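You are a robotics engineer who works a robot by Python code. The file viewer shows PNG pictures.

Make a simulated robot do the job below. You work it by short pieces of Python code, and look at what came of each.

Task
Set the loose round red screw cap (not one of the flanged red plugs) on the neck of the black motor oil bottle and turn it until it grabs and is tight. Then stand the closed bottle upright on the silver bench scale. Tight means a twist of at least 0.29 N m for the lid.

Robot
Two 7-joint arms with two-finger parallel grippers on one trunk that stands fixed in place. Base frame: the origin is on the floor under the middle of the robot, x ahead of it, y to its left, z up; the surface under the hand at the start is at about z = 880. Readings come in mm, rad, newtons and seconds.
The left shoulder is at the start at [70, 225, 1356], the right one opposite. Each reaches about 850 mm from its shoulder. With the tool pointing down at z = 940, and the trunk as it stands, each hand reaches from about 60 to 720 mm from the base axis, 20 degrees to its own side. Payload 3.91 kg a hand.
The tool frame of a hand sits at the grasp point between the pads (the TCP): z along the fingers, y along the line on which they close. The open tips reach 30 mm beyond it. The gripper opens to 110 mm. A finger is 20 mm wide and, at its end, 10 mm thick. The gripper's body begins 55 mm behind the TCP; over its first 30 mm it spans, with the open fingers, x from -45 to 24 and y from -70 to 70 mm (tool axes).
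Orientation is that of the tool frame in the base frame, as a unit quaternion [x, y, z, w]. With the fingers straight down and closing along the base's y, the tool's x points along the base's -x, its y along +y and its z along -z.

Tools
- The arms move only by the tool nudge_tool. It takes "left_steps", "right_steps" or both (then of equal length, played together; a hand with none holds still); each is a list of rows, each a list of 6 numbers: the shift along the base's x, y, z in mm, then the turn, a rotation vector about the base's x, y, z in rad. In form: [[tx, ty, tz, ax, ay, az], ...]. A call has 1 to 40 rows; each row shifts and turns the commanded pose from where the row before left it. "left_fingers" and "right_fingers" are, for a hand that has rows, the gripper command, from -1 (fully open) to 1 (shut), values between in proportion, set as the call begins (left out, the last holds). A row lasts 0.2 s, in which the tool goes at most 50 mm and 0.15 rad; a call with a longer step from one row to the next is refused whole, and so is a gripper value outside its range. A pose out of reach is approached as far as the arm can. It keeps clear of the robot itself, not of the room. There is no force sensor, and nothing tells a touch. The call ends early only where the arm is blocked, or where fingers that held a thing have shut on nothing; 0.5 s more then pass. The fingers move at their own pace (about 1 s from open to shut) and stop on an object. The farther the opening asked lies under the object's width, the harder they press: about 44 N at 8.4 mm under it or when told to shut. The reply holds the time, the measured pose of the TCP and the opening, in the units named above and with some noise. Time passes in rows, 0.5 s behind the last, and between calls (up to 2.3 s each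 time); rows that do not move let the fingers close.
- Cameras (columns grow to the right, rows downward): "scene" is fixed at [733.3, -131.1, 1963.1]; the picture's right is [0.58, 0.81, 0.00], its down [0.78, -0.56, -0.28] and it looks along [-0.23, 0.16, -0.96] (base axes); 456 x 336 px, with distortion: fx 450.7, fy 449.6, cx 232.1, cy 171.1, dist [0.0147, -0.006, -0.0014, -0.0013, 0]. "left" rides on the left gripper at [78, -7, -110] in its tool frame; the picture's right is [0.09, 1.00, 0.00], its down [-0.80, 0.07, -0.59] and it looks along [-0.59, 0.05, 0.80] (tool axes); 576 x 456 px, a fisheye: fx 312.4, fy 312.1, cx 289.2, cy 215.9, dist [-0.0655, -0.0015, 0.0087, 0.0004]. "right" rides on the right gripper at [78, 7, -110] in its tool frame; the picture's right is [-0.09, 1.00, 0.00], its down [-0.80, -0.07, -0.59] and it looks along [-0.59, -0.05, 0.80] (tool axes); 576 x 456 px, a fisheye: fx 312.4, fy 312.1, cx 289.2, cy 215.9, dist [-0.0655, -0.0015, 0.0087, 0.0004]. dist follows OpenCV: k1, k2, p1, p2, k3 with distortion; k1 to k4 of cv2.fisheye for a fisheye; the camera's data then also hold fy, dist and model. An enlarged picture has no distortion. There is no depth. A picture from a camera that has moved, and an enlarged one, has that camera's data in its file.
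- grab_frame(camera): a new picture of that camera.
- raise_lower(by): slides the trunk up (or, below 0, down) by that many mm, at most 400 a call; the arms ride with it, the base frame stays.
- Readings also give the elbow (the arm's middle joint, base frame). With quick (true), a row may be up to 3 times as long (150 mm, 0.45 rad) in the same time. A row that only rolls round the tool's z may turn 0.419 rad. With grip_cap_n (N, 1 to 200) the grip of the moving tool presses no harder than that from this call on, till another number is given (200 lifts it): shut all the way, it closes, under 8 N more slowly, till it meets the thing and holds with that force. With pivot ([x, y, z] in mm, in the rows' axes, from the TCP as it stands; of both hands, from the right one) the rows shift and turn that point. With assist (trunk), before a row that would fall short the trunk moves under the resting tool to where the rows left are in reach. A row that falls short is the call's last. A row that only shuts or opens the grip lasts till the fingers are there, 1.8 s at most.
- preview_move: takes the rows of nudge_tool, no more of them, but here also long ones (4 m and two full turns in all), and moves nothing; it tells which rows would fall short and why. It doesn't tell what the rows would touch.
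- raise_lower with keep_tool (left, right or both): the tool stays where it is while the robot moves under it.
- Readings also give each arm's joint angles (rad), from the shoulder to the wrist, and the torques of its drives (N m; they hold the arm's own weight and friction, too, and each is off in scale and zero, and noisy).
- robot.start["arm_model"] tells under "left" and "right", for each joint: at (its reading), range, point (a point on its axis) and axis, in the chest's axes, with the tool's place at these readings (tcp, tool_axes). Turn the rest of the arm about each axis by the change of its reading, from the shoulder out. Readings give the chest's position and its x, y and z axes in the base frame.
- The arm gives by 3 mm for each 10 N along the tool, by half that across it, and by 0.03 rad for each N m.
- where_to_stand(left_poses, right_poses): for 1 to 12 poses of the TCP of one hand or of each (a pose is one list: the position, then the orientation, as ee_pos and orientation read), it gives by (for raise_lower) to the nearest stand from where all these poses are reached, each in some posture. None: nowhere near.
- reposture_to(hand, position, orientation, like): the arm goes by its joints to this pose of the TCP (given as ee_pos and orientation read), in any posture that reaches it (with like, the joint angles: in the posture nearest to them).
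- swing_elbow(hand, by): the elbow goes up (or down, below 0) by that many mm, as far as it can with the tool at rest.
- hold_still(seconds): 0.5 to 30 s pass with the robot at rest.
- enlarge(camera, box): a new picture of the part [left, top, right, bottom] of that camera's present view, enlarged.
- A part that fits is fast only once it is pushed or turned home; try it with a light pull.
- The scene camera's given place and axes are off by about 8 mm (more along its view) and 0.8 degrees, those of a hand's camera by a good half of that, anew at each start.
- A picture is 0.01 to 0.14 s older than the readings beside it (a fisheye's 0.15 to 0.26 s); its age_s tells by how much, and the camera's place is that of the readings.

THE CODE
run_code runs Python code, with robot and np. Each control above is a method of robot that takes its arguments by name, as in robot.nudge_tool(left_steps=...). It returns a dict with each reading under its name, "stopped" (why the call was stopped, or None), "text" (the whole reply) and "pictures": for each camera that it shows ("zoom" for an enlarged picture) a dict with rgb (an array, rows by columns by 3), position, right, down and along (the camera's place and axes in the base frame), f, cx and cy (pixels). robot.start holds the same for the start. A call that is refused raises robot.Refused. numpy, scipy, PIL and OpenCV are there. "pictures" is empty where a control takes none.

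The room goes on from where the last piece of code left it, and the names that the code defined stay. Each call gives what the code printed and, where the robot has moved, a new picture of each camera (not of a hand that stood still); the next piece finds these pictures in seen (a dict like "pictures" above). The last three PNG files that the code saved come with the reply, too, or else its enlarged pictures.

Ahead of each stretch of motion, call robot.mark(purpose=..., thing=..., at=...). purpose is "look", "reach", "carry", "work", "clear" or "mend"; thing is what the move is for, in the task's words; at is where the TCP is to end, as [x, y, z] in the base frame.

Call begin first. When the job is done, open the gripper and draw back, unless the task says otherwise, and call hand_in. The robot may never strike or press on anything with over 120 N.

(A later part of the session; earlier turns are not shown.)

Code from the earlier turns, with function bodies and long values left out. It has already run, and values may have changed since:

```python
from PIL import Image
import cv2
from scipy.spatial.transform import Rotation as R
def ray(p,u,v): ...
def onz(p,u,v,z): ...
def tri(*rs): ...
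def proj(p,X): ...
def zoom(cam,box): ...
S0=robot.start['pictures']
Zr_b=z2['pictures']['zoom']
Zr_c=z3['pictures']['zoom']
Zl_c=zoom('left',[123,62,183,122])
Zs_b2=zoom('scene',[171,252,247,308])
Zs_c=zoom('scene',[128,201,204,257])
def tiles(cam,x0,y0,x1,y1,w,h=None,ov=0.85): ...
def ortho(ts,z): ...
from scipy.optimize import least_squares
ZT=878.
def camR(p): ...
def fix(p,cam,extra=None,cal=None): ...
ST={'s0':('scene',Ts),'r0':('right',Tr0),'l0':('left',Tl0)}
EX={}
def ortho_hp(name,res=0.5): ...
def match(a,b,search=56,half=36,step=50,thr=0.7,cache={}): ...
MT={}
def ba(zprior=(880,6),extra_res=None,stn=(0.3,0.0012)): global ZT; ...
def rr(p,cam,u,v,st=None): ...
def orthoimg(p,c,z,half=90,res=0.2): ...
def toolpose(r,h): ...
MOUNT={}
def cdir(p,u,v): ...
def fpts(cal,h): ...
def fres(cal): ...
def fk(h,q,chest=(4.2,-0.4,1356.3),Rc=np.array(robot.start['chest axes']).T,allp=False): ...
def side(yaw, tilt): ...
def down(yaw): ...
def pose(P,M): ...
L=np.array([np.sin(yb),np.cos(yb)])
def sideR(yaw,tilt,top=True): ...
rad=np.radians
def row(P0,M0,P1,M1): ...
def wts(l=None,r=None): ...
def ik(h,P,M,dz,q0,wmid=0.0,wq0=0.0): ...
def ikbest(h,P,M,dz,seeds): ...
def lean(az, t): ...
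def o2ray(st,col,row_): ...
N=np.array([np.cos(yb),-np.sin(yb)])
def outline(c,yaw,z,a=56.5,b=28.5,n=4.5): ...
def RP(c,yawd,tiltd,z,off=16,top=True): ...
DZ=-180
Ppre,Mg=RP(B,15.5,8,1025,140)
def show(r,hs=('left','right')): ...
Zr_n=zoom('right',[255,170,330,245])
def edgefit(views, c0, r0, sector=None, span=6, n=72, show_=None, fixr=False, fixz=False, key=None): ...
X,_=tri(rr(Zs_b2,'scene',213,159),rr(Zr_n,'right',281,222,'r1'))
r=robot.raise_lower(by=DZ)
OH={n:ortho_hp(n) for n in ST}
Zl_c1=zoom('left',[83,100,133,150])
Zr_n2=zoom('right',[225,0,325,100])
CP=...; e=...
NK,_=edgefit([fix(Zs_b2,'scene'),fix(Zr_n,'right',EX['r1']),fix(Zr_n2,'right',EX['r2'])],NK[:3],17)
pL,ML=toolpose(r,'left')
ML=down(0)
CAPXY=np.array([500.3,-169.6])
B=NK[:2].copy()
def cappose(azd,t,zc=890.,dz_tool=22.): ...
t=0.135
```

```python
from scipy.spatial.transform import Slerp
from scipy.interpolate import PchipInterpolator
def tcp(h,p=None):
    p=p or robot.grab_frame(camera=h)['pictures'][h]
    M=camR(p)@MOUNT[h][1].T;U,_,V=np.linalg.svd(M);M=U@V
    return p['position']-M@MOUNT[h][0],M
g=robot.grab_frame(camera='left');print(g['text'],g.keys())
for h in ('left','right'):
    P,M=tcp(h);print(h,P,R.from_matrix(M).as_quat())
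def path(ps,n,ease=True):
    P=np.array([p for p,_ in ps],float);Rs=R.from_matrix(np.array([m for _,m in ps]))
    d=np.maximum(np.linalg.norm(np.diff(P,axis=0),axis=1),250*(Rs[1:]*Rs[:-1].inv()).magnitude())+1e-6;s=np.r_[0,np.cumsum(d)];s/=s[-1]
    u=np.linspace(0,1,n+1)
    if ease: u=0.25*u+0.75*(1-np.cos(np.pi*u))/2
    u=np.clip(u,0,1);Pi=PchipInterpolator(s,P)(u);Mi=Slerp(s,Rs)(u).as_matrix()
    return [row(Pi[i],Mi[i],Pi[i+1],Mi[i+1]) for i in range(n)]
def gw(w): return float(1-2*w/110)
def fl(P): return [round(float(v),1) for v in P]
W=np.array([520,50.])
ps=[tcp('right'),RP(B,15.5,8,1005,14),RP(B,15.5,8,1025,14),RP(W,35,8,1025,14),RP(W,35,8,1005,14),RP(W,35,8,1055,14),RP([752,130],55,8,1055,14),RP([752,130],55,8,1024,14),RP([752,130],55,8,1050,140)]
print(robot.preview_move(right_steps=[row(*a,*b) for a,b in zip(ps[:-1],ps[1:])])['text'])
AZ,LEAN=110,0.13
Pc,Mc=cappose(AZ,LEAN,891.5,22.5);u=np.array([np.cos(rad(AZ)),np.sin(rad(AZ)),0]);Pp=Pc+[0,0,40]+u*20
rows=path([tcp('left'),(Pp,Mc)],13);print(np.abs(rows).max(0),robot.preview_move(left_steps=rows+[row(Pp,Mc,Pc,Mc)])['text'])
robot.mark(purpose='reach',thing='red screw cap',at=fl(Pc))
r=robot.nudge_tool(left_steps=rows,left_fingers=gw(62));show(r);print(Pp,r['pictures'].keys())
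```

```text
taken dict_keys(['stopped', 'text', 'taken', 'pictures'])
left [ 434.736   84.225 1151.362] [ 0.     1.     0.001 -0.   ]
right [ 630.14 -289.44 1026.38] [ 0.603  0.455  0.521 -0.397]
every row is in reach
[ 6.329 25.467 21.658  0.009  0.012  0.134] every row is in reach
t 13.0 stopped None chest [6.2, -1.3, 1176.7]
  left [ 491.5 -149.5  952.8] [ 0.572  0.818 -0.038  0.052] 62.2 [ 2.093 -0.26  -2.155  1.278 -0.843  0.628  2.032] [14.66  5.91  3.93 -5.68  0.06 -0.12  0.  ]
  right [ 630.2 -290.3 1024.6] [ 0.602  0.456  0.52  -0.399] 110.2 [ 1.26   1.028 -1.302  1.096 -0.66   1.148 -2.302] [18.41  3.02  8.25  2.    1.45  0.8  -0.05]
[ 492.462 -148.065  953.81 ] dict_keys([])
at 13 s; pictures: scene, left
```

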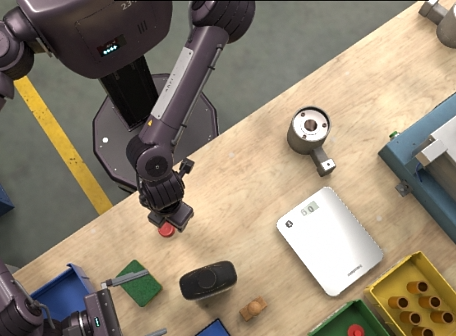

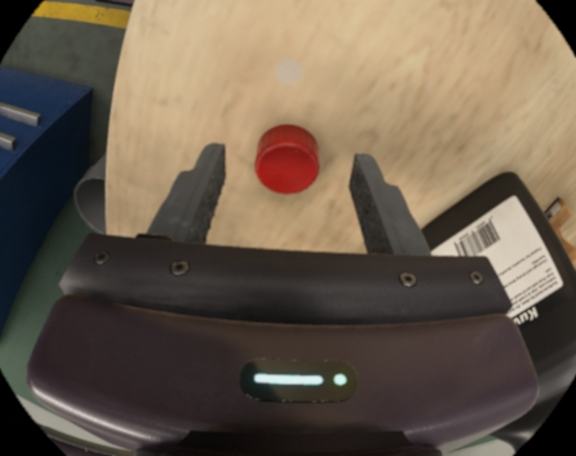

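```python
ST['l2']=('left',tiles('left',120,0,500,235,230))
OH['l2']=ortho_hp('l2');OH['s0']=ortho_hp('s0');OH['r0']=ortho_hp('r0')
for a in ('s0','r0'): MT[a,'l2']=match(a,'l2',search=24,thr=0.65,step=36)
ba(extra_res=fres)
Zl_c2=zoom('left',[237,110,337,210])
red=lambda a:(a[...,0]-a[...,1])/(a.sum(2)+20)
def silfit(p,c0,r=19.,h=21.,axis=None,free=(0,1,2,3,4),name=None,mask=None):
    # fit a cylinder's outline (bottom centre, r, h, two tilts) to the red blob
    m=(cv2.GaussianBlur(red(p['rgb'].astype(float)),(0,0),1)>0.19).astype(np.uint8)
    c=max(cv2.findContours(m,cv2.RETR_EXTERNAL,cv2.CHAIN_APPROX_NONE)[0],key=len)[:,0][::5].astype(float)
    if mask: c=c[mask(c)]
    t=np.linspace(0,2*np.pi,180,endpoint=False);x0=np.r_[c0,r,h,0,0].astype(float);free=list(free)
    def hull(x):
        A=R.from_rotvec([x[5],x[6],0]).as_matrix()@(np.eye(3) if axis is None else axis)
        P=np.vstack([np.c_[(x[3]-dr)*np.cos(t),(x[3]-dr)*np.sin(t),np.full(len(t),z)] for z,dr in ((0,0),(x[4]-1.2,0),(x[4],1.2))])@A.T+x[:3]
        uv=proj(p,P);return uv[cv2.convexHull(uv.astype(np.float32),returnPoints=False)[:,0]]
    def f(y):
        x=x0.copy();x[free]=y;H=hull(x);E=np.roll(H,-1,0)-H;nn=np.c_[E[:,1],-E[:,0]];nn/=np.linalg.norm(nn,axis=1)[:,None]
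        nn*=np.sign(((H-H.mean(0))*nn).sum(1))[:,None];return (c@nn.T-(H*nn).sum(1)).max(1)+0.5
    s=least_squares(f,x0[free],loss='cauchy',f_scale=1.5,diff_step=1e-5 if max(free)<5 else None);x=x0.copy();x[free]=s.x
    if name:
        im=p['rgb'].copy();cv2.polylines(im,[hull(x).round().astype(np.int32)],True,(0,255,255),1);Image.fromarray(im).save(name)
    return x,np.median(np.abs(s.fun))
c0=np.r_[CAPXY,ZT]
print(silfit(fix(Zl_c2,'left',EX['l2']),c0,free=(0,1,3,4),name='a.png'));print(silfit(fix(Zl_c2,'left'),c0,free=(0,1,3,4)))
print(silfit(fix(Zl_c1,'left',EX['l1']),c0,free=(0,1,3,4)));print(silfit(fix(Zr_c,'right',EX['r0']),c0,free=(0,1,3,4)));print(silfit(fix(Zs_c,'scene'),c0,free=(0,1,3)))
print(EX)
P,M=tcp('left');print(P,Pp,R.from_matrix(M@Mc.T).as_rotvec())
```

```text
s0 r0 206 med 0.17
s0 l0 223 med 0.13
r0 l0 226 med 0.19
s0 r1 84 med 0.15
r0 r1 71 med 0.22
l0 r1 79 med 0.26
s0 l1 108 med 0.11
r0 l1 114 med 0.16
s0 r2 75 med 0.14
r0 r2 75 med 0.22
s0 l2 47 med 0.12
r0 l2 56 med 0.1
scene [-9.217 -2.609 -5.275] [-0.168 -0.019  0.108] sd [0.6 0.5 0.7] [0.02 0.03 0.04]
right [ 0.252 -0.16  -1.633] [0.161 0.491 0.118] sd [0.2 0.2 0.4] [0.04 0.04 0.05]
left [0.491 3.536 7.136] [-0.367 -0.319  0.34 ] sd [0.2 0.3 0.4] [0.05 0.05 0.05]
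ZT 879.9724493456749 0.34995230396480054
(array([ 499.556, -169.454,  879.972,   18.989,   22.623,    0.   ,    0.   ]), np.float64(0.7903394965428561))
(array([ 498.924, -170.224,  879.972,   19.046,   22.691,    0.   ,    0.   ]), np.float64(0.7932139854311231))
(array([ 499.536, -169.531,  879.972,   19.065,   22.156,    0.   ,    0.   ]), np.float64(0.5422509541592291))
(array([ 499.408, -169.884,  879.972,   19.25 ,   22.066,    0.   ,    0.   ]), np.float64(0.41399525356780487))
(array([ 500.2  , -169.751,  879.972,   19.313,   21.   ,    0.   ,    0.   ]), np.float64(0.4061773707723262))
{'r0': array([ 0.32 , -0.242, -0.531,  0.001,  0.002,  0.   ]), 'l0': array([-0.506, -0.255, -0.194, -0.   , -0.   ,  0.001]), 'r1': array([-0.141, -0.142,  0.42 , -0.   , -0.001,  0.   ]), 'l1': array([-0.335,  0.543, -0.151, -0.001, -0.001, -0.   ]), 'r2': array([-0.097,  0.285, -0.111, -0.   , -0.001, -0.   ]), 'l2': array([ 0.693, -0.305,  0.305,  0.001,  0.001, -0.001])}
[ 491.578 -148.641  953.757] [ 492.462 -148.065  953.81 ] [-0.002  0.004 -0.002]
at 13 s; pictures: a.png
```

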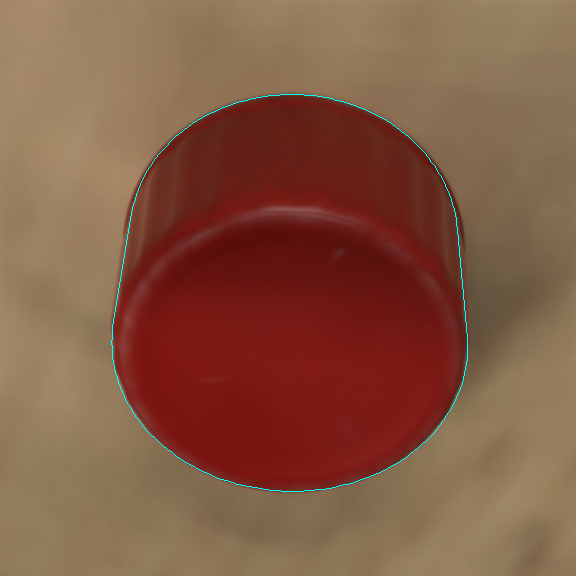

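```python
CAPXY=np.array([499.0,-170.1])
Pc,Mc=cappose(AZ,LEAN,892,22.5)
P,M=tcp('left')
rows=path([(P,M),(Pc,M)],5);pv=robot.preview_move(left_steps=rows)['text'];print(pv)
if pv.startswith('every'):
    robot.mark(purpose='reach',thing='red screw cap',at=fl(Pc))
    r=robot.nudge_tool(left_steps=rows);show(r,['left'])
    P,M=tcp('left');print(P,Pc)
    z=zoom('left',[232,125,352,245]);x,e=silfit(fix(z,'left'),np.r_[CAPXY,ZT],h=22.4,free=(0,1,2));print(x,e,'tool',M.T@(x[:3]+[0,0,12]-P))
    if r['stopped'] is None and np.linalg.norm(P-Pc)<2.5:
        r=robot.nudge_tool(left_steps=[[0]*6],left_fingers=1);show(r,['left'])
```

```text
every row is in reach
t 14.4 stopped None chest [6.4, -1.6, 1177.1]
  left [ 499.5 -164.2  913.1] [ 0.572  0.818 -0.039  0.051] 62.2 [ 1.927 -0.321 -2.117  1.121 -0.948  0.543  1.918] [14.44  4.69  4.08 -5.25  0.11 -0.14 -0.04]
[ 498.612 -165.574  913.944] [ 498.002 -167.359  914.31 ]
[ 500.255 -170.318  877.745   19.      22.4      0.       0.   ] 1.4116802491571008 tool [-1.885  0.036 24.642]
t 15.7 stopped None chest [6.3, -1.6, 1177.1]
  left [ 499.6 -164.6  913.4] [ 0.572  0.817 -0.038  0.053] 38.5 [ 1.927 -0.321 -2.115  1.122 -0.949  0.538  1.92 ] [13.76  4.08  3.62 -4.21  0.02  0.07  0.03]
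at 16 s; pictures: scene, left, 305_zoom.png
```

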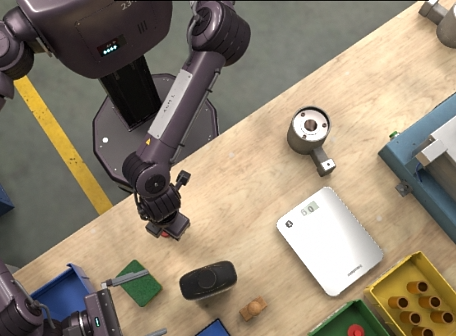

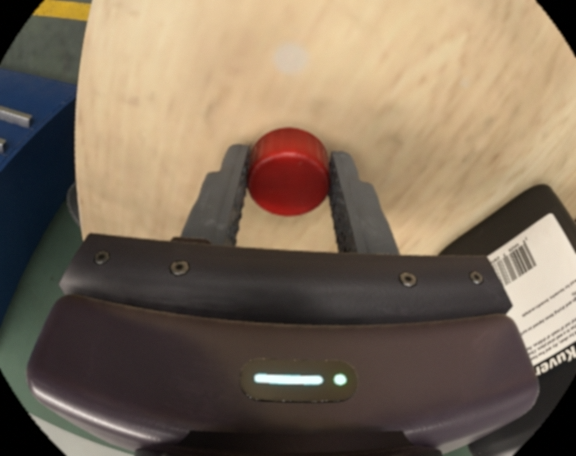

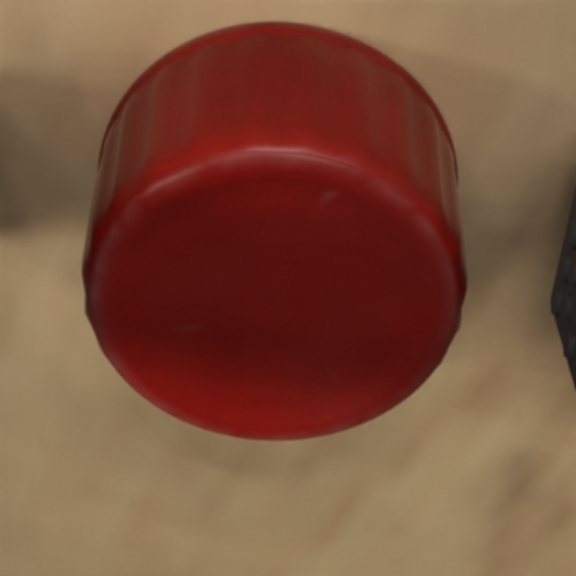

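```python
GB=[222,110,362,235]
Zg=zoom('left',GB);Pg,Mg_=tcp('left',Zg)
x,e=silfit(fix(Zg,'left'),np.r_[CAPXY,ZT],h=22.4,free=(0,1,3,4));print(x,e)
CAPT=Mg_.T@(x[:3]-Pg);CAPA=Mg_.T;CAPR,CAPH=x[3],x[4];print('cap bottom in tool',CAPT,CAPA[:,2])
Zr_n3=zoom('right',[225,0,325,100])
NK,_=edgefit([fix(Zs_b2,'scene'),fix(Zr_n,'right',EX['r1']),fix(Zr_n2,'right',EX['r2'])],NK[:3],17);print(NK,_)
NK2,_=edgefit([fix(Zr_n,'right'),fix(Zr_n3,'right')],NK[:3],17);print(NK2,_)
p=fix(Zs_b2,'scene');m=(cv2.GaussianBlur(Zs_b2['rgb'].mean(2),(0,0),1)<58).astype(np.uint8)
c=max(cv2.findContours(m,cv2.RETR_EXTERNAL,cv2.CHAIN_APPROX_NONE)[0],key=len)[:,0]
Q=np.array([onz(p,u,v,1022)[:2] for u,v in c])-NK[:2];a=Q@L;b=Q@N;s=(abs(a)<36)&(b<0);k=np.polyfit(a[s],b[s],2);print('near face',k,'yaw',15.5+np.degrees(k[1]),a.min(),a.max())
B=(NK[:2]+NK2[:2])/2;YB=15.5+np.degrees(k[1])
def LP(c,azd):
    M=R.from_rotvec([0,0,rad(azd-AZ)]).as_matrix()@Mg_;return np.array(c,float)-M@CAPT,M
W=np.array([520,50.]);wait=LP([W[0]-22,W[1],1148],180)
n=14
lrows=path([(Pg,Mg_),(Pg+[0,0,38]+u*20,Mg_),wait],n)
GR=RP(B,YB,8,1006,13);pr=tcp('right')
rrows=[[0.]*6]*3+path([pr,GR],n-3)
print(np.abs(lrows).max(0),np.abs(rrows).max(0));pv=robot.preview_move(left_steps=lrows,right_steps=rrows)['text'];print(pv,YB,GR[0])
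```

```text
[ 501.188 -169.691  879.972   19.023   22.231    0.       0.   ] 1.0106496651383026
cap bottom in tool [ 0.269 -0.258 35.053] [-0.13  -0.001 -0.992]
[ 665.313 -155.041 1090.236   16.821] 0.3323749775722621
[ 665.377 -156.401 1091.2     16.796] 0.1017441141346211
near face [ -0.      0.056 -22.044] yaw 18.706584091253152 -58.08574392979336 57.017537755539074
[ 3.217 22.7   27.717  0.     0.     0.141] [ 3.853 15.744  2.518  0.     0.001  0.007]
every row is in reach 18.706584091253152 [ 661.176 -168.034 1006.   ]
at 16 s; pictures: scene, 308_zoom.png, 309_zoom.png
```

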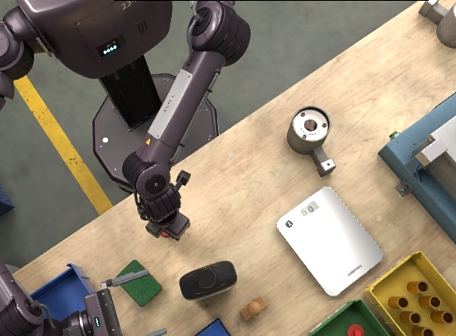

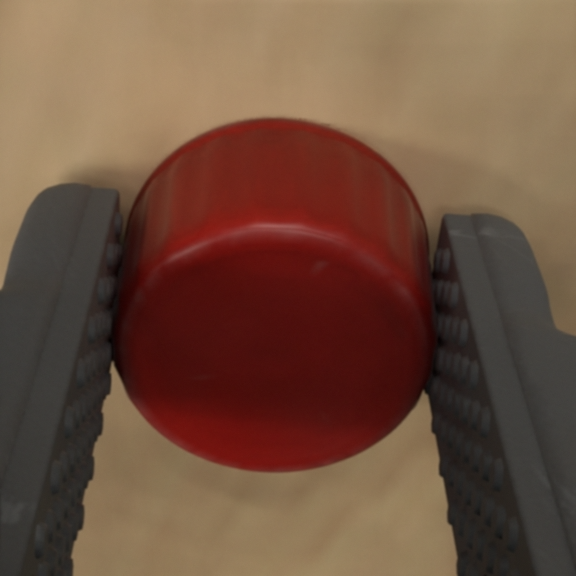

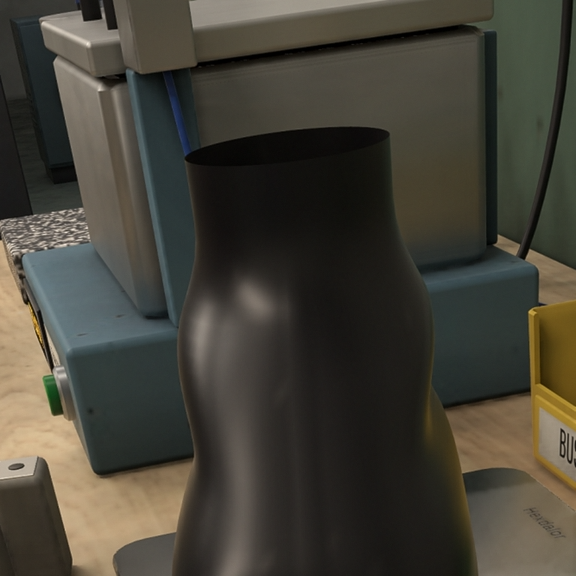

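```python
p=fix(Zr_b,'right',EX['r0']);ys=[]
for a,b in (((190,109.5),(386,141.5)),((198,214),(414,250))):
    d=onz(p,*b,930)-onz(p,*a,930);ys.append(np.degrees(np.arctan2(d[0],d[1])))
print(ys);YB=float(np.mean(ys+[15.5]))
assert abs(YB-15.5)<2
GR=RP(B,YB,8,1006,13);rrows=[[0.]*6]*3+path([pr,GR],n-3)
robot.mark(purpose='carry',thing='red screw cap',at=fl(wait[0]))
r=robot.nudge_tool(left_steps=lrows,right_steps=rrows,right_fingers=gw(90));show(r)
print(wait[0],GR[0]);z=zoom('left',GB);z=zoom('right',[190,0,350,160])
```

```text
[np.float64(15.738023624346479), np.float64(16.5447003228189)]
t 19.5 stopped None chest [4.6, -1.9, 1175.7]
  left [ 493.4   51.  1181.6] [0.    0.998 0.    0.065] 38.5 [ 2.583  0.192 -2.108  1.527 -1.307  0.869  2.782] [12.41  3.29  3.53 -7.02  0.04 -0.15 -0.02]
  right [ 660.6 -167.7 1003.4] [ 0.601  0.454  0.526 -0.395] 89.7 [ 1.154  0.84  -1.192  1.169 -0.553  0.89  -2.225] [20.03  3.18  8.16  3.09  1.76  0.84 -0.02]
[ 493.711   50.299 1182.79 ] [ 661.778 -168.222 1006.   ]
at 20 s; pictures: scene, right, left, 314_zoom.png, 315_zoom.png
```

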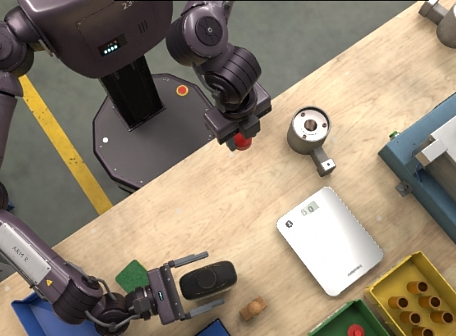

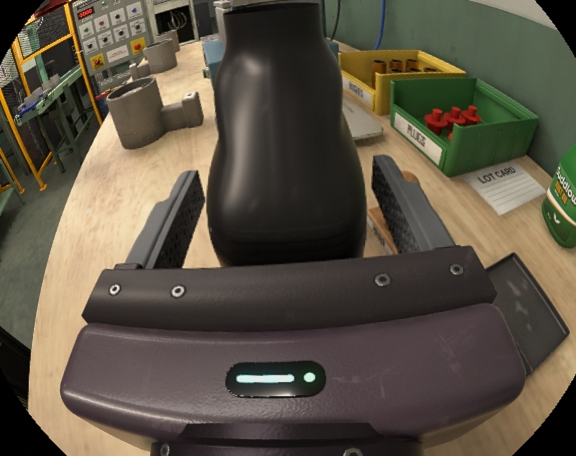

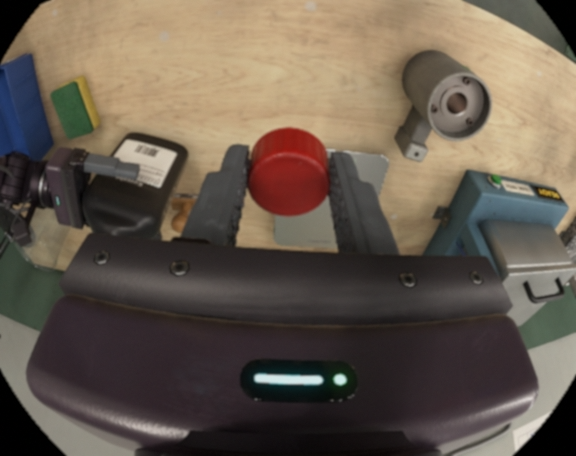

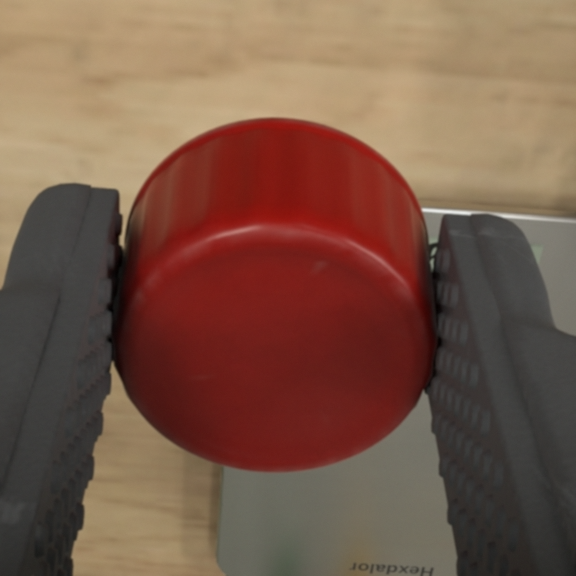

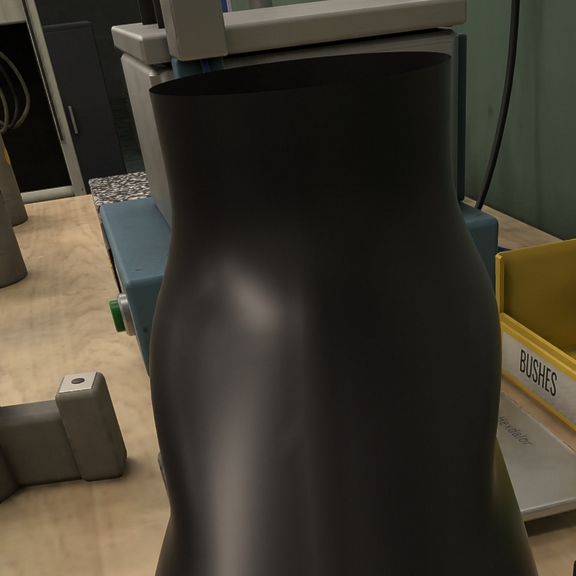

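```python
RB=[190,0,350,160]
P,M=tcp('right',z)
x,e=edgefit([fix(z,'right')],NK[:3],16.85,span=14,fixr=True,show_='a.png');nt=M.T@(x[:3]-P);print(x,e,'neck in tool',nt,P,'up in tool',M.T@[0,0,1])
d=M[:,1]*nt[1];d[2]=4
rv=R.from_matrix(GR[1]@M.T).as_rotvec();print(d,rv)
assert abs(nt[1])<4
robot.mark(purpose='reach',thing='black motor oil bottle',at=fl(P+d))
r=robot.nudge_tool(right_steps=[[float(v) for v in np.r_[d,0,0,0]]]+[[0.]*6]*3,right_fingers=1);show(r,['right'])
Zrg=zoom('right',RB);Prg,Mrg=tcp('right',Zrg)
x,e=edgefit([fix(Zrg,'right')],NK[:3],16.85,span=14,fixr=True,show_='a.png');NT=Mrg.T@(x[:3]-Prg);print(x,e,'neck in tool',NT,Prg)
zs=zoom('scene',[171,252,247,308]);print(edgefit([fix(zs,'scene')],NK[:3],16.85,span=10,fixz=True,show_='b.png'),edgefit([fix(Zs_b2,'scene')],NK[:3],16.85,span=10,fixz=True))
```

```text
[ 665.141 -162.309 1090.99    16.85 ] 0.2279445201032583 neck in tool [85.668  1.741 -5.184] [ 661.938 -167.946 1005.394] up in tool [ 0.991  0.002 -0.134]
[ 1.674 -0.479  4.   ] [-0.005  0.004  0.001]
t 21.0 stopped None chest [4.7, -2.0, 1175.7]
  right [ 661.3 -168.1 1010.1] [ 0.601  0.454  0.526 -0.396] 56.9 [ 1.168  0.834 -1.196  1.159 -0.559  0.895 -2.222] [20.74  2.66  8.16  2.64  1.78  0.66 -0.11]
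[ 667.053 -154.893 1090.845   16.85 ] 0.2399036525456011 neck in tool [81.728  0.115  2.389] [ 663.41  -167.467 1010.137]
(array([ 665.301, -154.558, 1090.236,   17.057]), np.float64(0.2753201346121257)) (array([ 665.563, -154.585, 1090.236,   16.946]), np.float64(0.13326550856559244))
at 21 s; pictures: scene, right, a.png, b.png
```

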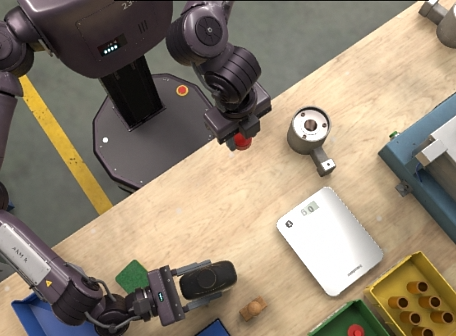

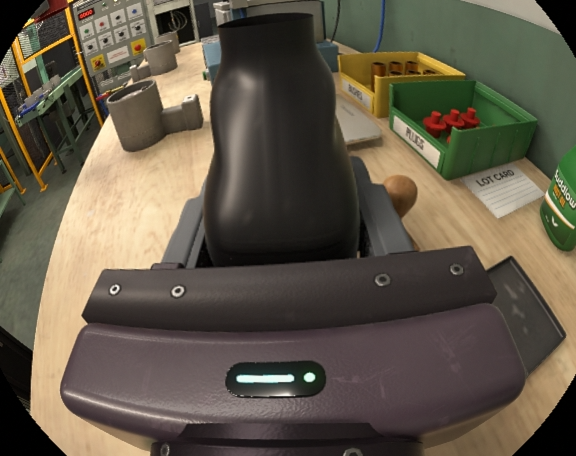

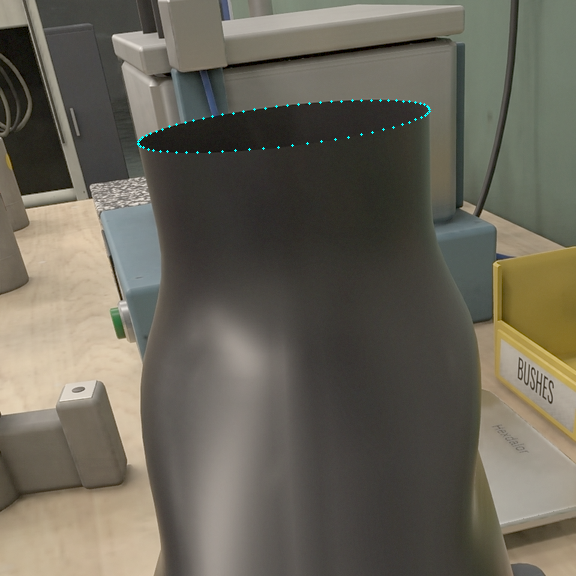

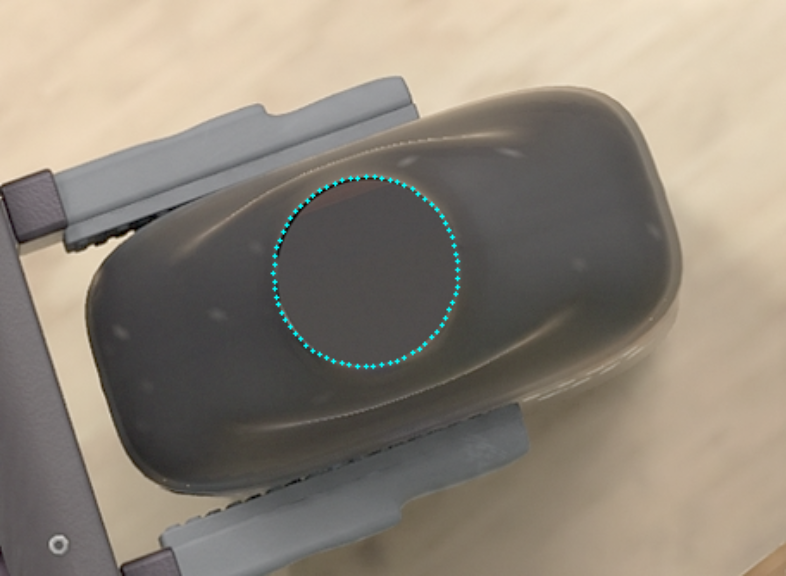

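```python
Prg=np.array([662.3,-167.8,1010.1]);BT=Mrg.T@(np.array([665.5,-154.8,ZT])-Prg);BA=Mrg.T@[0,0,1.]
def BP(c,yawd):
    M=R.from_rotvec([0,0,-rad(yawd-YB)]).as_matrix()@Mrg;return np.array(c,float)-M@BT,M
YW=35
ps=[(Prg,Mrg),BP([662,-150,ZT+16],YB),BP([W[0]+4,W[1]-6,ZT+16],YW),BP([W[0],W[1],ZT],YW)]
rows=path(ps,14);print(np.abs(rows).max(0));pv=robot.preview_move(right_steps=rows)['text'];print(pv)
assert pv.startswith('every')
robot.mark(purpose='carry',thing='black motor oil bottle',at=fl(ps[-1][0]))
r=robot.nudge_tool(right_steps=rows);show(r)
z=zoom('right',RB);P,M=tcp('right',z);print(P,ps[-1][0],'bottle axis',M@BA)
x,e=edgefit([fix(z,'right')],P+M@NT,16.85,span=14,fixr=True,show_='a.png');print(x,e,'neck in tool',M.T@(x[:3]-P),NT)
```

```text
[20.573 28.215  8.953  0.     0.     0.039]
every row is in reach
t 24.2 stopped None chest [5.5, -0.4, 1175.3]
  left [ 493.9   51.1 1181.4] [0.    0.998 0.001 0.065] 38.5 [ 2.581  0.19  -2.108  1.524 -1.307  0.869  2.78 ] [12.49  3.89  3.58 -6.67  0.03 -0.13  0.  ]
  right [ 512.9   37.9 1010.8] [ 0.667  0.351  0.582 -0.304] 56.9 [ 0.759  0.815 -1.108  2.072 -0.127 -0.237 -2.105] [17.52  0.14 10.28  8.23  4.33  1.76 -0.05]
[ 513.056   37.461 1010.224] [ 512.728   38.759 1010.1  ] bottle axis [0.    0.007 1.   ]
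[ 520.829   49.071 1090.75    16.85 ] 0.6276743173788497 neck in tool [81.681  0.105  2.796] [81.728  0.115  2.389]
at 24 s; pictures: scene, right, a.png
```

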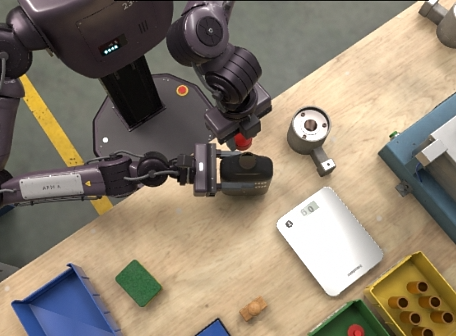

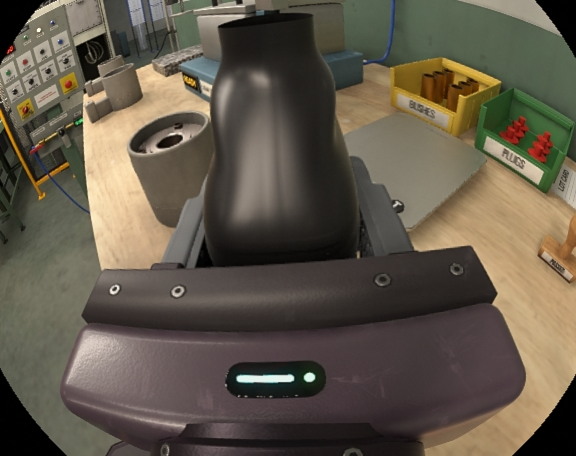

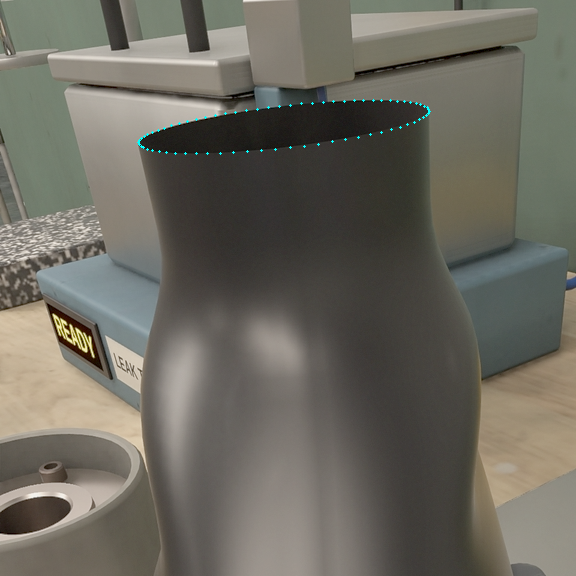

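```python
gl=robot.grab_frame(camera='left')['pictures']['left'];Image.fromarray(gl['rgb']).save('c.png')
N0=x[:3].copy()
uv=proj(fix(gl,'left'),N0)[0];zl=zoom('left',[uv[0]-80,uv[1]-50,uv[0]+80,uv[1]+130])
uv=proj(fix(S0['scene'],'scene'),N0)[0];zs=zoom('scene',[uv[0]-38,uv[1]-34,uv[0]+38,uv[1]+22])
print('all',edgefit([fix(zl,'left'),fix(zs,'scene')],N0,16.85,span=12,show_='a.png'))
print('left',edgefit([fix(zl,'left')],N0,16.85,span=12,fixz=True,fixr=True,show_='b.png'))
print('scene',edgefit([fix(zs,'scene')],N0,16.85,span=12,fixz=True))
P,M=tcp('left',zl);print('cap bottom',P+M@CAPT,'axis',(M@CAPA)[:,2],silfit(fix(zl,'left'),P+M@CAPT,CAPR,CAPH,axis=M@CAPA,free=(0,1)))
```

```text
all (array([ 521.842,   48.482, 1087.35 ,   16.179]), np.float64(0.40393302465476816))
left (array([ 520.423,   49.396, 1090.75 ,   16.85 ]), np.float64(0.17413294655450257))
scene (array([ 522.216,   47.235, 1090.75 ,   16.031]), np.float64(0.2902189414569665))
cap bottom [ 495.482   51.575 1145.38 ] axis [ 0.001 -0.003  1.   ] (array([ 495.271,   51.556, 1145.38 ,   19.023,   22.231,    0.   ,    0.   ]), np.float64(1.046697180309181))
at 24 s; pictures: c.png, a.png, b.png
```

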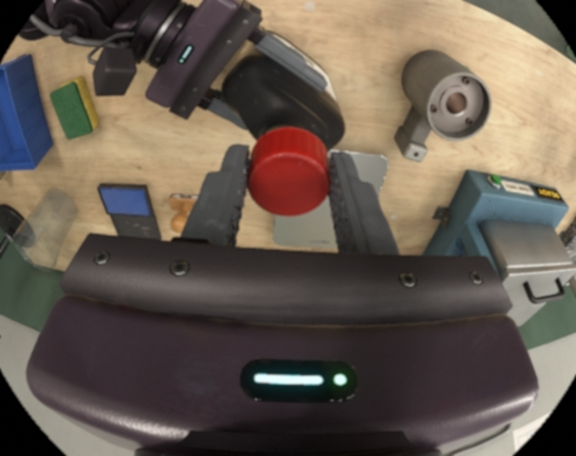

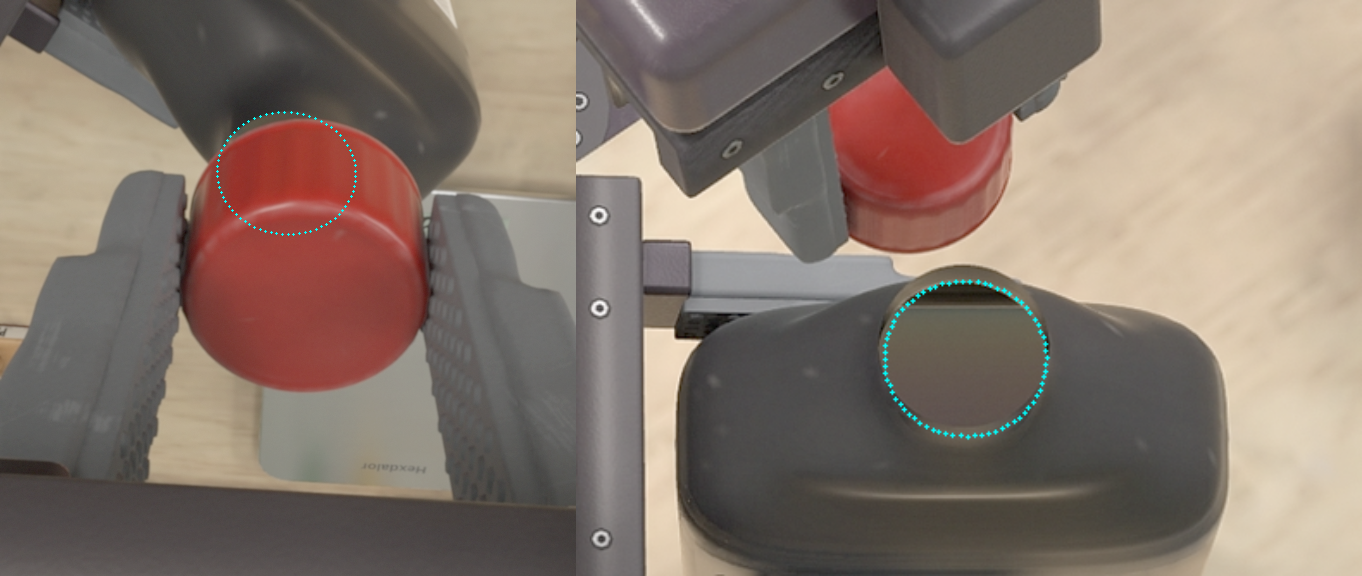

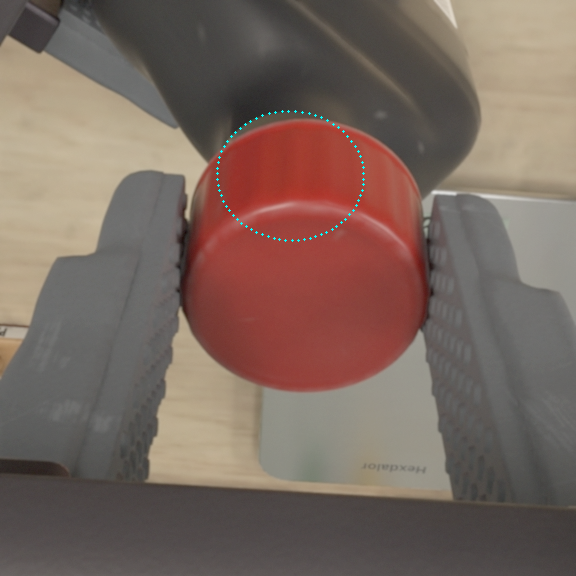

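```python
ns=onz(fix(zs,'scene'),225.6,200.6,N0[2]);print('scene',ns,edgefit([fix(zs,'scene')],ns,16.95,span=3,fixz=True,fixr=True))
P,M=tcp('left',zl);cb=P+M@CAPT
tg=np.array([520.6,49.2,1094.0]);rv=np.cross((M@CAPA)[:,2],[0,0,1]);M2=R.from_rotvec(rv).as_matrix()@M
ps=[(P,M),(tg+[-2,0,14]-M2@CAPT,M2),(tg-M2@CAPT,M2)]
lrows=path(ps,7);rrows=[[0,0,-0.8,0.0015,0,0]]*3+[[0.]*6]*4
robot.mark(purpose='carry',thing='red screw cap',at=fl(ps[-1][0]))
r=robot.nudge_tool(left_steps=lrows,right_steps=rrows);show(r)
def g6(z): return (255*(z['rgb']/255.)**0.6).astype(np.uint8)
def look():
    global zr,zl
    zr=zoom('right',RB);zl=zoom('left',[212,70,372,230]);Image.fromarray(np.hstack([g6(zr),g6(zl)])).save('a.png')
    Pl,Ml=tcp('left',zl);Pr,Mr=tcp('right',zr)
    print('cap bottom',Pl+Ml@CAPT,(Ml@CAPA)[:,2],'az',np.degrees(np.arctan2(Ml[1,0],Ml[0,0])).round(2),'| neck',Pr+Mr@NT,Mr@BA,'yaw',np.degrees(np.arctan2(Mr[0,2],Mr[1,2])).round(2))
look()
```

```text
scene [ 520.665   49.244 1090.75 ] (array([ 520.297,   49.168, 1090.75 ,   16.95 ]), np.float64(0.10549428845646949))
t 26.4 stopped None chest [3.7, -0.9, 1175.9]
  left [ 517.3   47.3 1129.7] [-0.001  0.998 -0.001  0.065] 38.5 [ 2.456  0.19  -2.115  1.518 -1.241  0.749  2.822] [13.8   2.54  4.42 -7.09  0.42 -0.02 -0.04]
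  right [ 512.9   37.8 1010.5] [ 0.667  0.35   0.582 -0.306] 56.9 [ 0.756  0.813 -1.108  2.066 -0.122 -0.229 -2.105] [12.3   1.96  6.25  5.85  1.4   0.45 -0.05]
cap bottom [ 520.791   48.274 1094.525] [-0.    -0.001  1.   ] az 179.95 | neck [ 521.431   48.656 1090.523] [0.001 0.001 1.   ] yaw 34.76
at 26 s; pictures: scene, left, a.png
```

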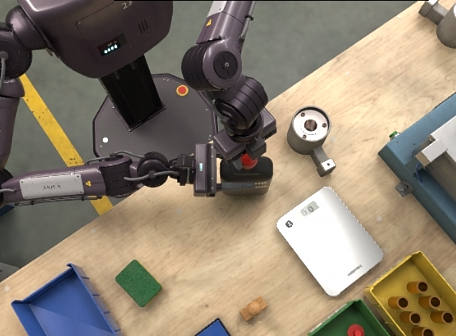

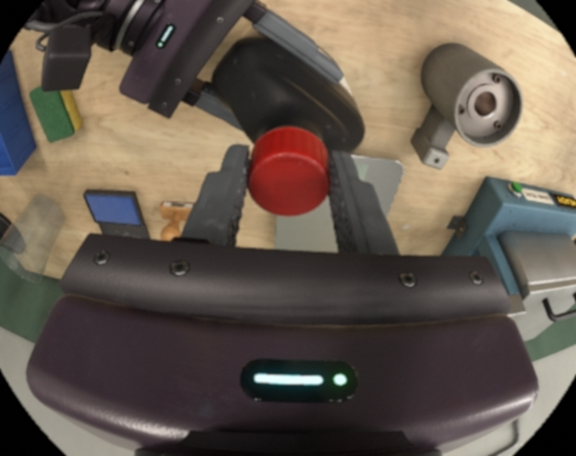

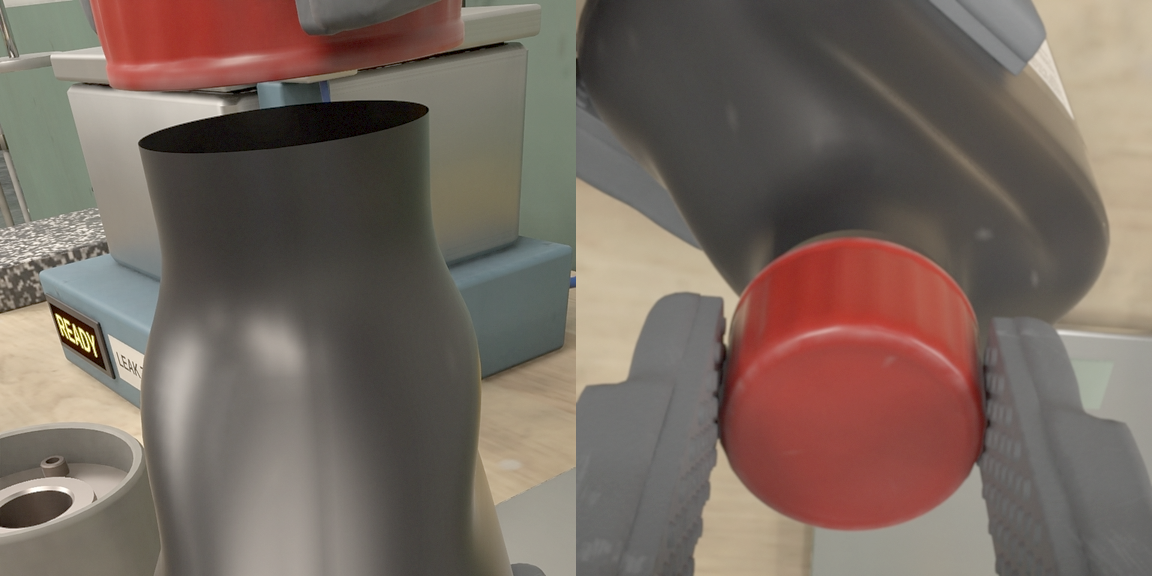

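```python
pr_=fix(zr,'right');pl_=fix(zl,'left')
def lat(p,a,b,r):
    (o,d1),(_,d2)=ray(p,*a),ray(p,*b);h1=d1[:2]/np.linalg.norm(d1[:2]);h2=d2[:2]/np.linalg.norm(d2[:2]);ang=np.arccos(h1@h2)/2;m=(h1+h2)/np.linalg.norm(h1+h2);D=r/np.sin(ang)
    zs_=[o[2]+d[2]/np.linalg.norm(d[:2])*D*np.cos(ang) for d in (d1,d2)]
    return o[:2]+m*D,D,np.degrees(np.arctan2(m[0],m[1])),zs_
print('neck',lat(pr_,(139,144),(429,109),16.85));print('cap',lat(pr_,(108,80),(463,37),19.3))
Pl,Ml=tcp('left',zl);cb=Pl+Ml@CAPT
t=np.linspace(0,2*np.pi,90)
def circ(c,r): return np.c_[c[0]+r*np.cos(t),c[1]+r*np.sin(t),np.full(len(t),c[2])]
zl2=zoom('left',[245,95,335,165]);p2=fix(zl2,'left');im=(255*np.clip(zl2['rgb']/120.,0,1)**0.6).astype(np.uint8).copy()
for u_ in proj(p2,circ([cb[0],cb[1],1090.3],16.85)): cv2.circle(im,tuple(int(v) for v in u_.round()),1,(0,255,255),-1)
Image.fromarray(im).resize((im.shape[1]*2,im.shape[0]*2),Image.BICUBIC).save('a.png')
uv=proj(fix(S0['scene'],'scene'),cb)[0];zs=zoom('scene',[uv[0]-27,uv[1]-20,uv[0]+27,uv[1]+20]);p3=fix(zs,'scene');im=g6(zs).copy()
for u_ in proj(p3,circ([520.3,49.2,1094.5],19.2)): cv2.circle(im,tuple(int(v) for v in u_.round()),0,(0,255,255),-1)
Image.fromarray(im).resize((im.shape[1]*2,im.shape[0]*2),Image.BICUBIC).save('b.png')
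zr2=zoom('right',[205,0,335,50]);Image.fromarray(g6(zr2)).resize((zr2['rgb'].shape[1]*2,zr2['rgb'].shape[0]*2),Image.BICUBIC).save('c.png')
```

```text
neck (array([521.684,  48.993]), np.float64(113.6092232318567), np.float64(31.113145284622036), [np.float64(1090.3896779968836), np.float64(1090.4910712460912)])
cap (array([521.629,  46.954]), np.float64(111.83938645170704), np.float64(31.62862343731391), [np.float64(1096.3860638752005), np.float64(1096.5339493338709)])
at 26 s; pictures: a.png, b.png, c.png
```

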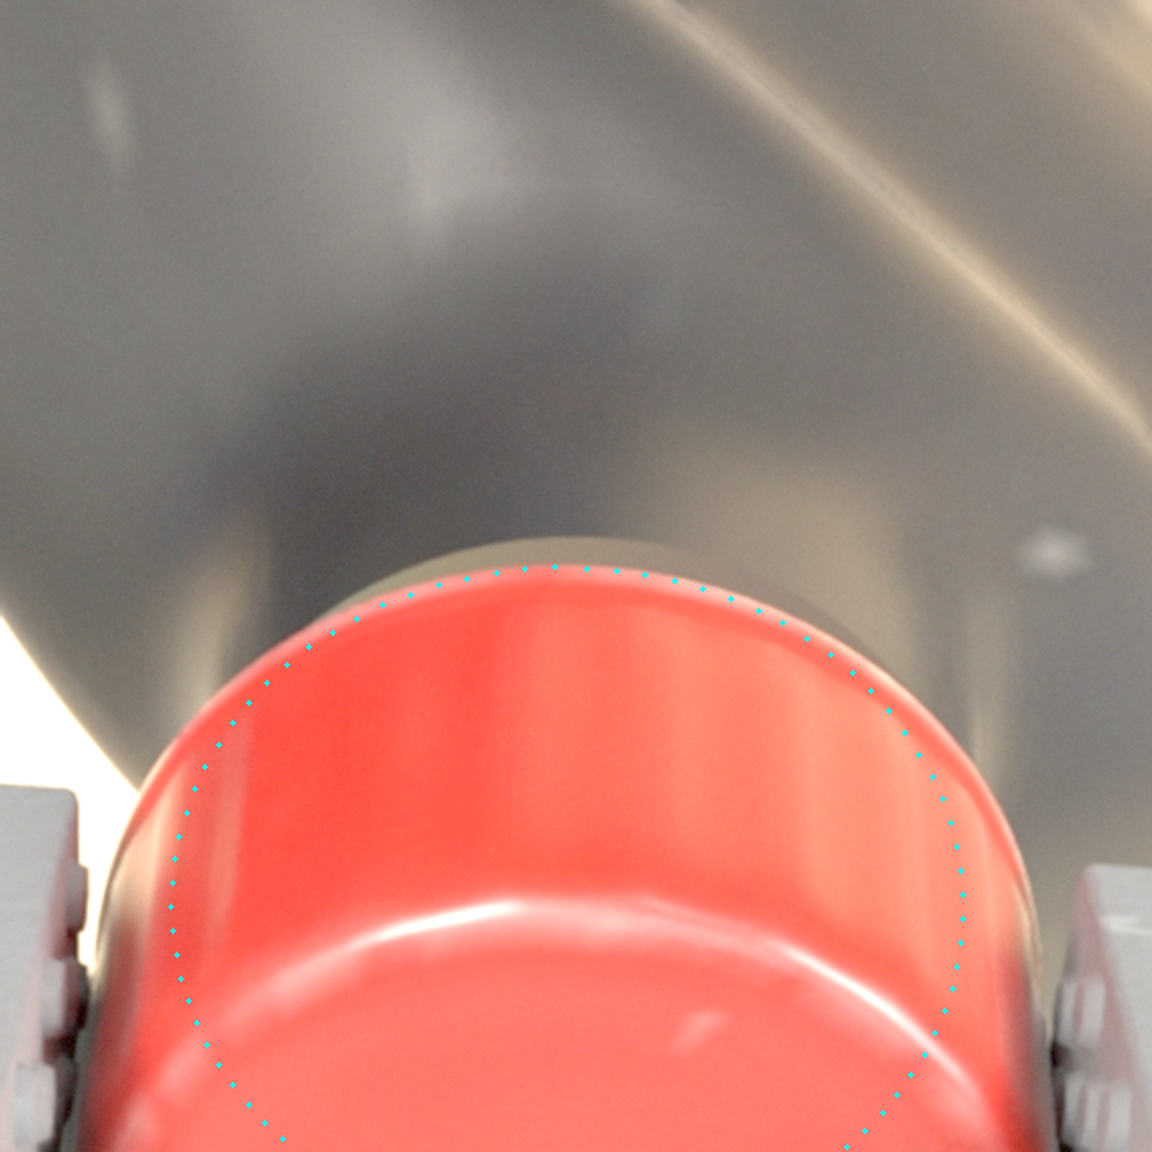

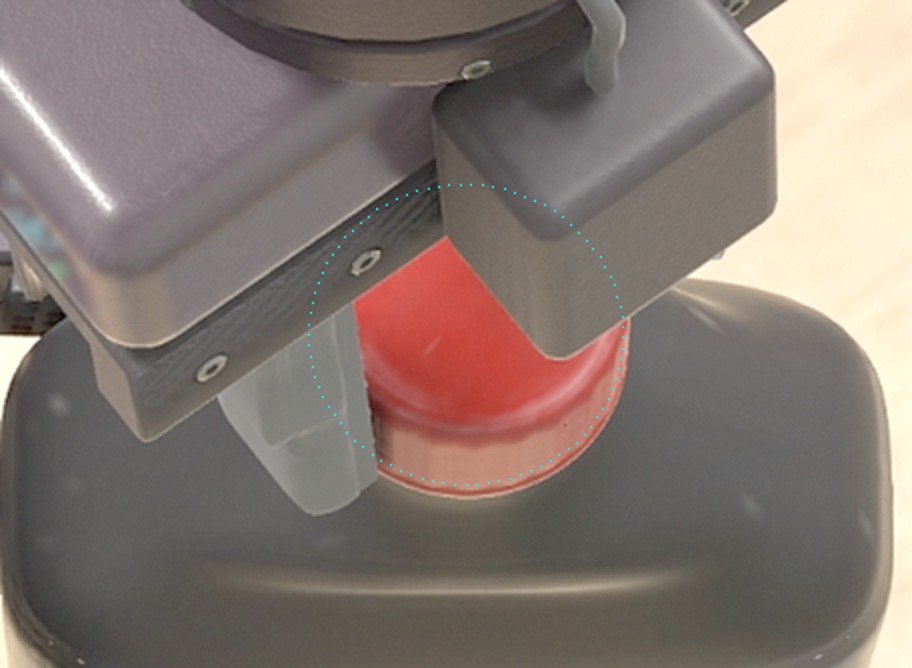

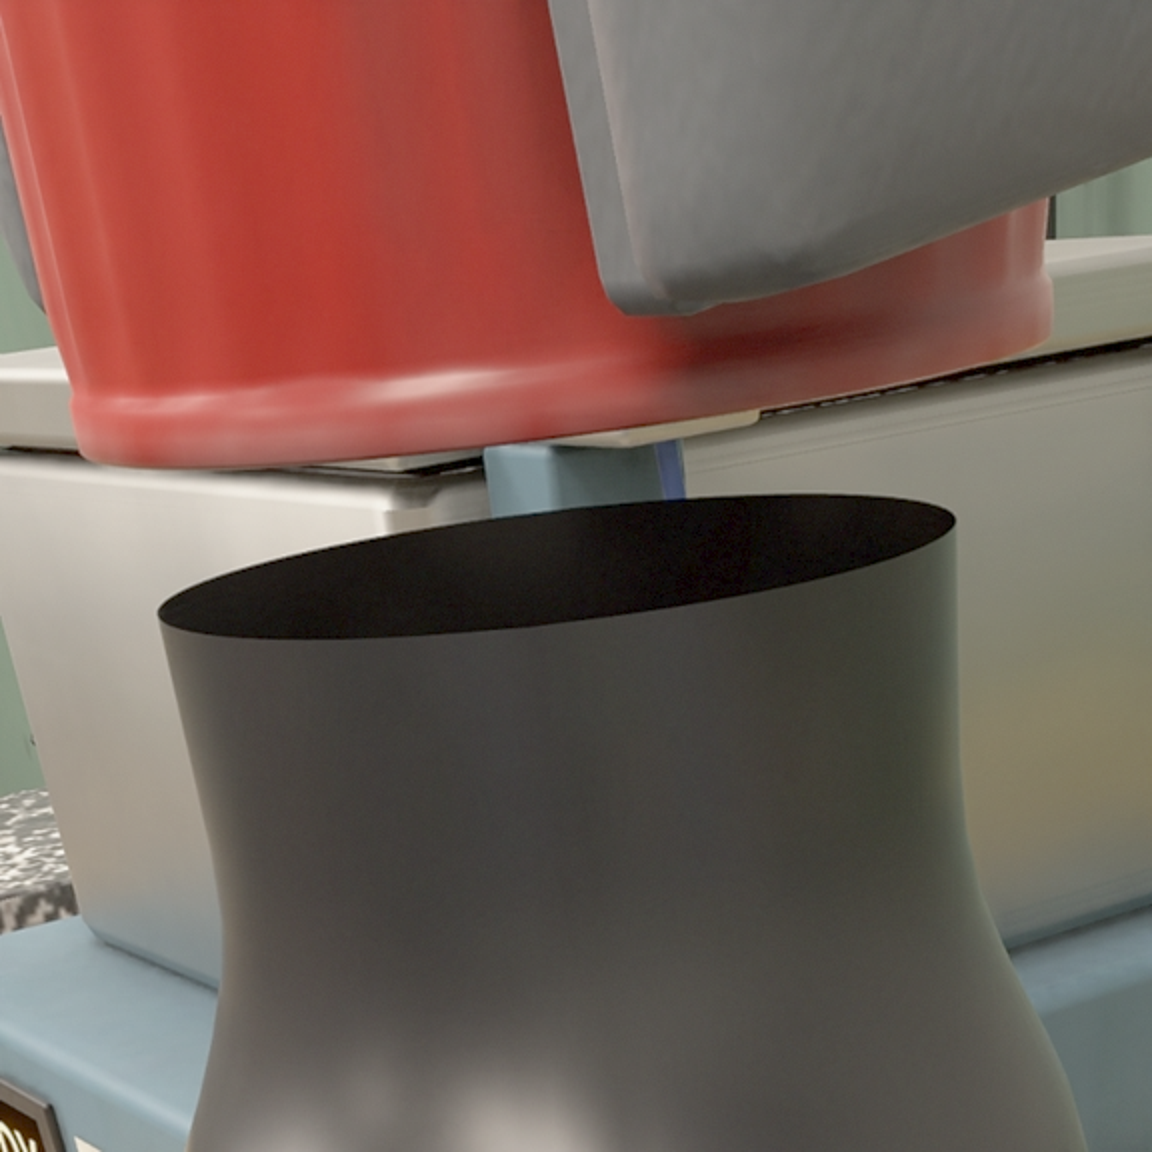

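```python
LOG=[]
def rec(r,tag):
    LOG.append((tag,r));show(r)
rec0=r
robot.mark(purpose='carry',thing='red screw cap',at=fl(Pl+[-0.7,0.8,-7.5]))
r=robot.nudge_tool(left_steps=[[-0.7,0.8,-3,0,0,0],[0,0,-2.5,0,0,0],[0,0,-2,0,0,0]]);rec(r,'set');look()
```

```text
t 27.4 stopped None chest [3.9, -1.0, 1175.8]
  left [ 516.6   49.7 1122.1] [0.    0.998 0.    0.065] 38.5 [ 2.44   0.201 -2.112  1.536 -1.234  0.731  2.834] [13.9   2.12  4.19 -7.22  0.38 -0.31 -0.01]
  right [ 512.9   37.8 1010.5] [ 0.667  0.349  0.583 -0.305] 56.9 [ 0.756  0.813 -1.108  2.066 -0.122 -0.23  -2.105] [11.68  1.58  5.79  6.32  1.38  0.58 -0.1 ]
cap bottom [ 521.053   48.507 1086.965] [0.002 0.001 1.   ] az 179.95 | neck [ 521.426   48.697 1090.505] [0.001 0.001 1.   ] yaw 34.81
at 27 s; pictures: scene, left, a.png
```

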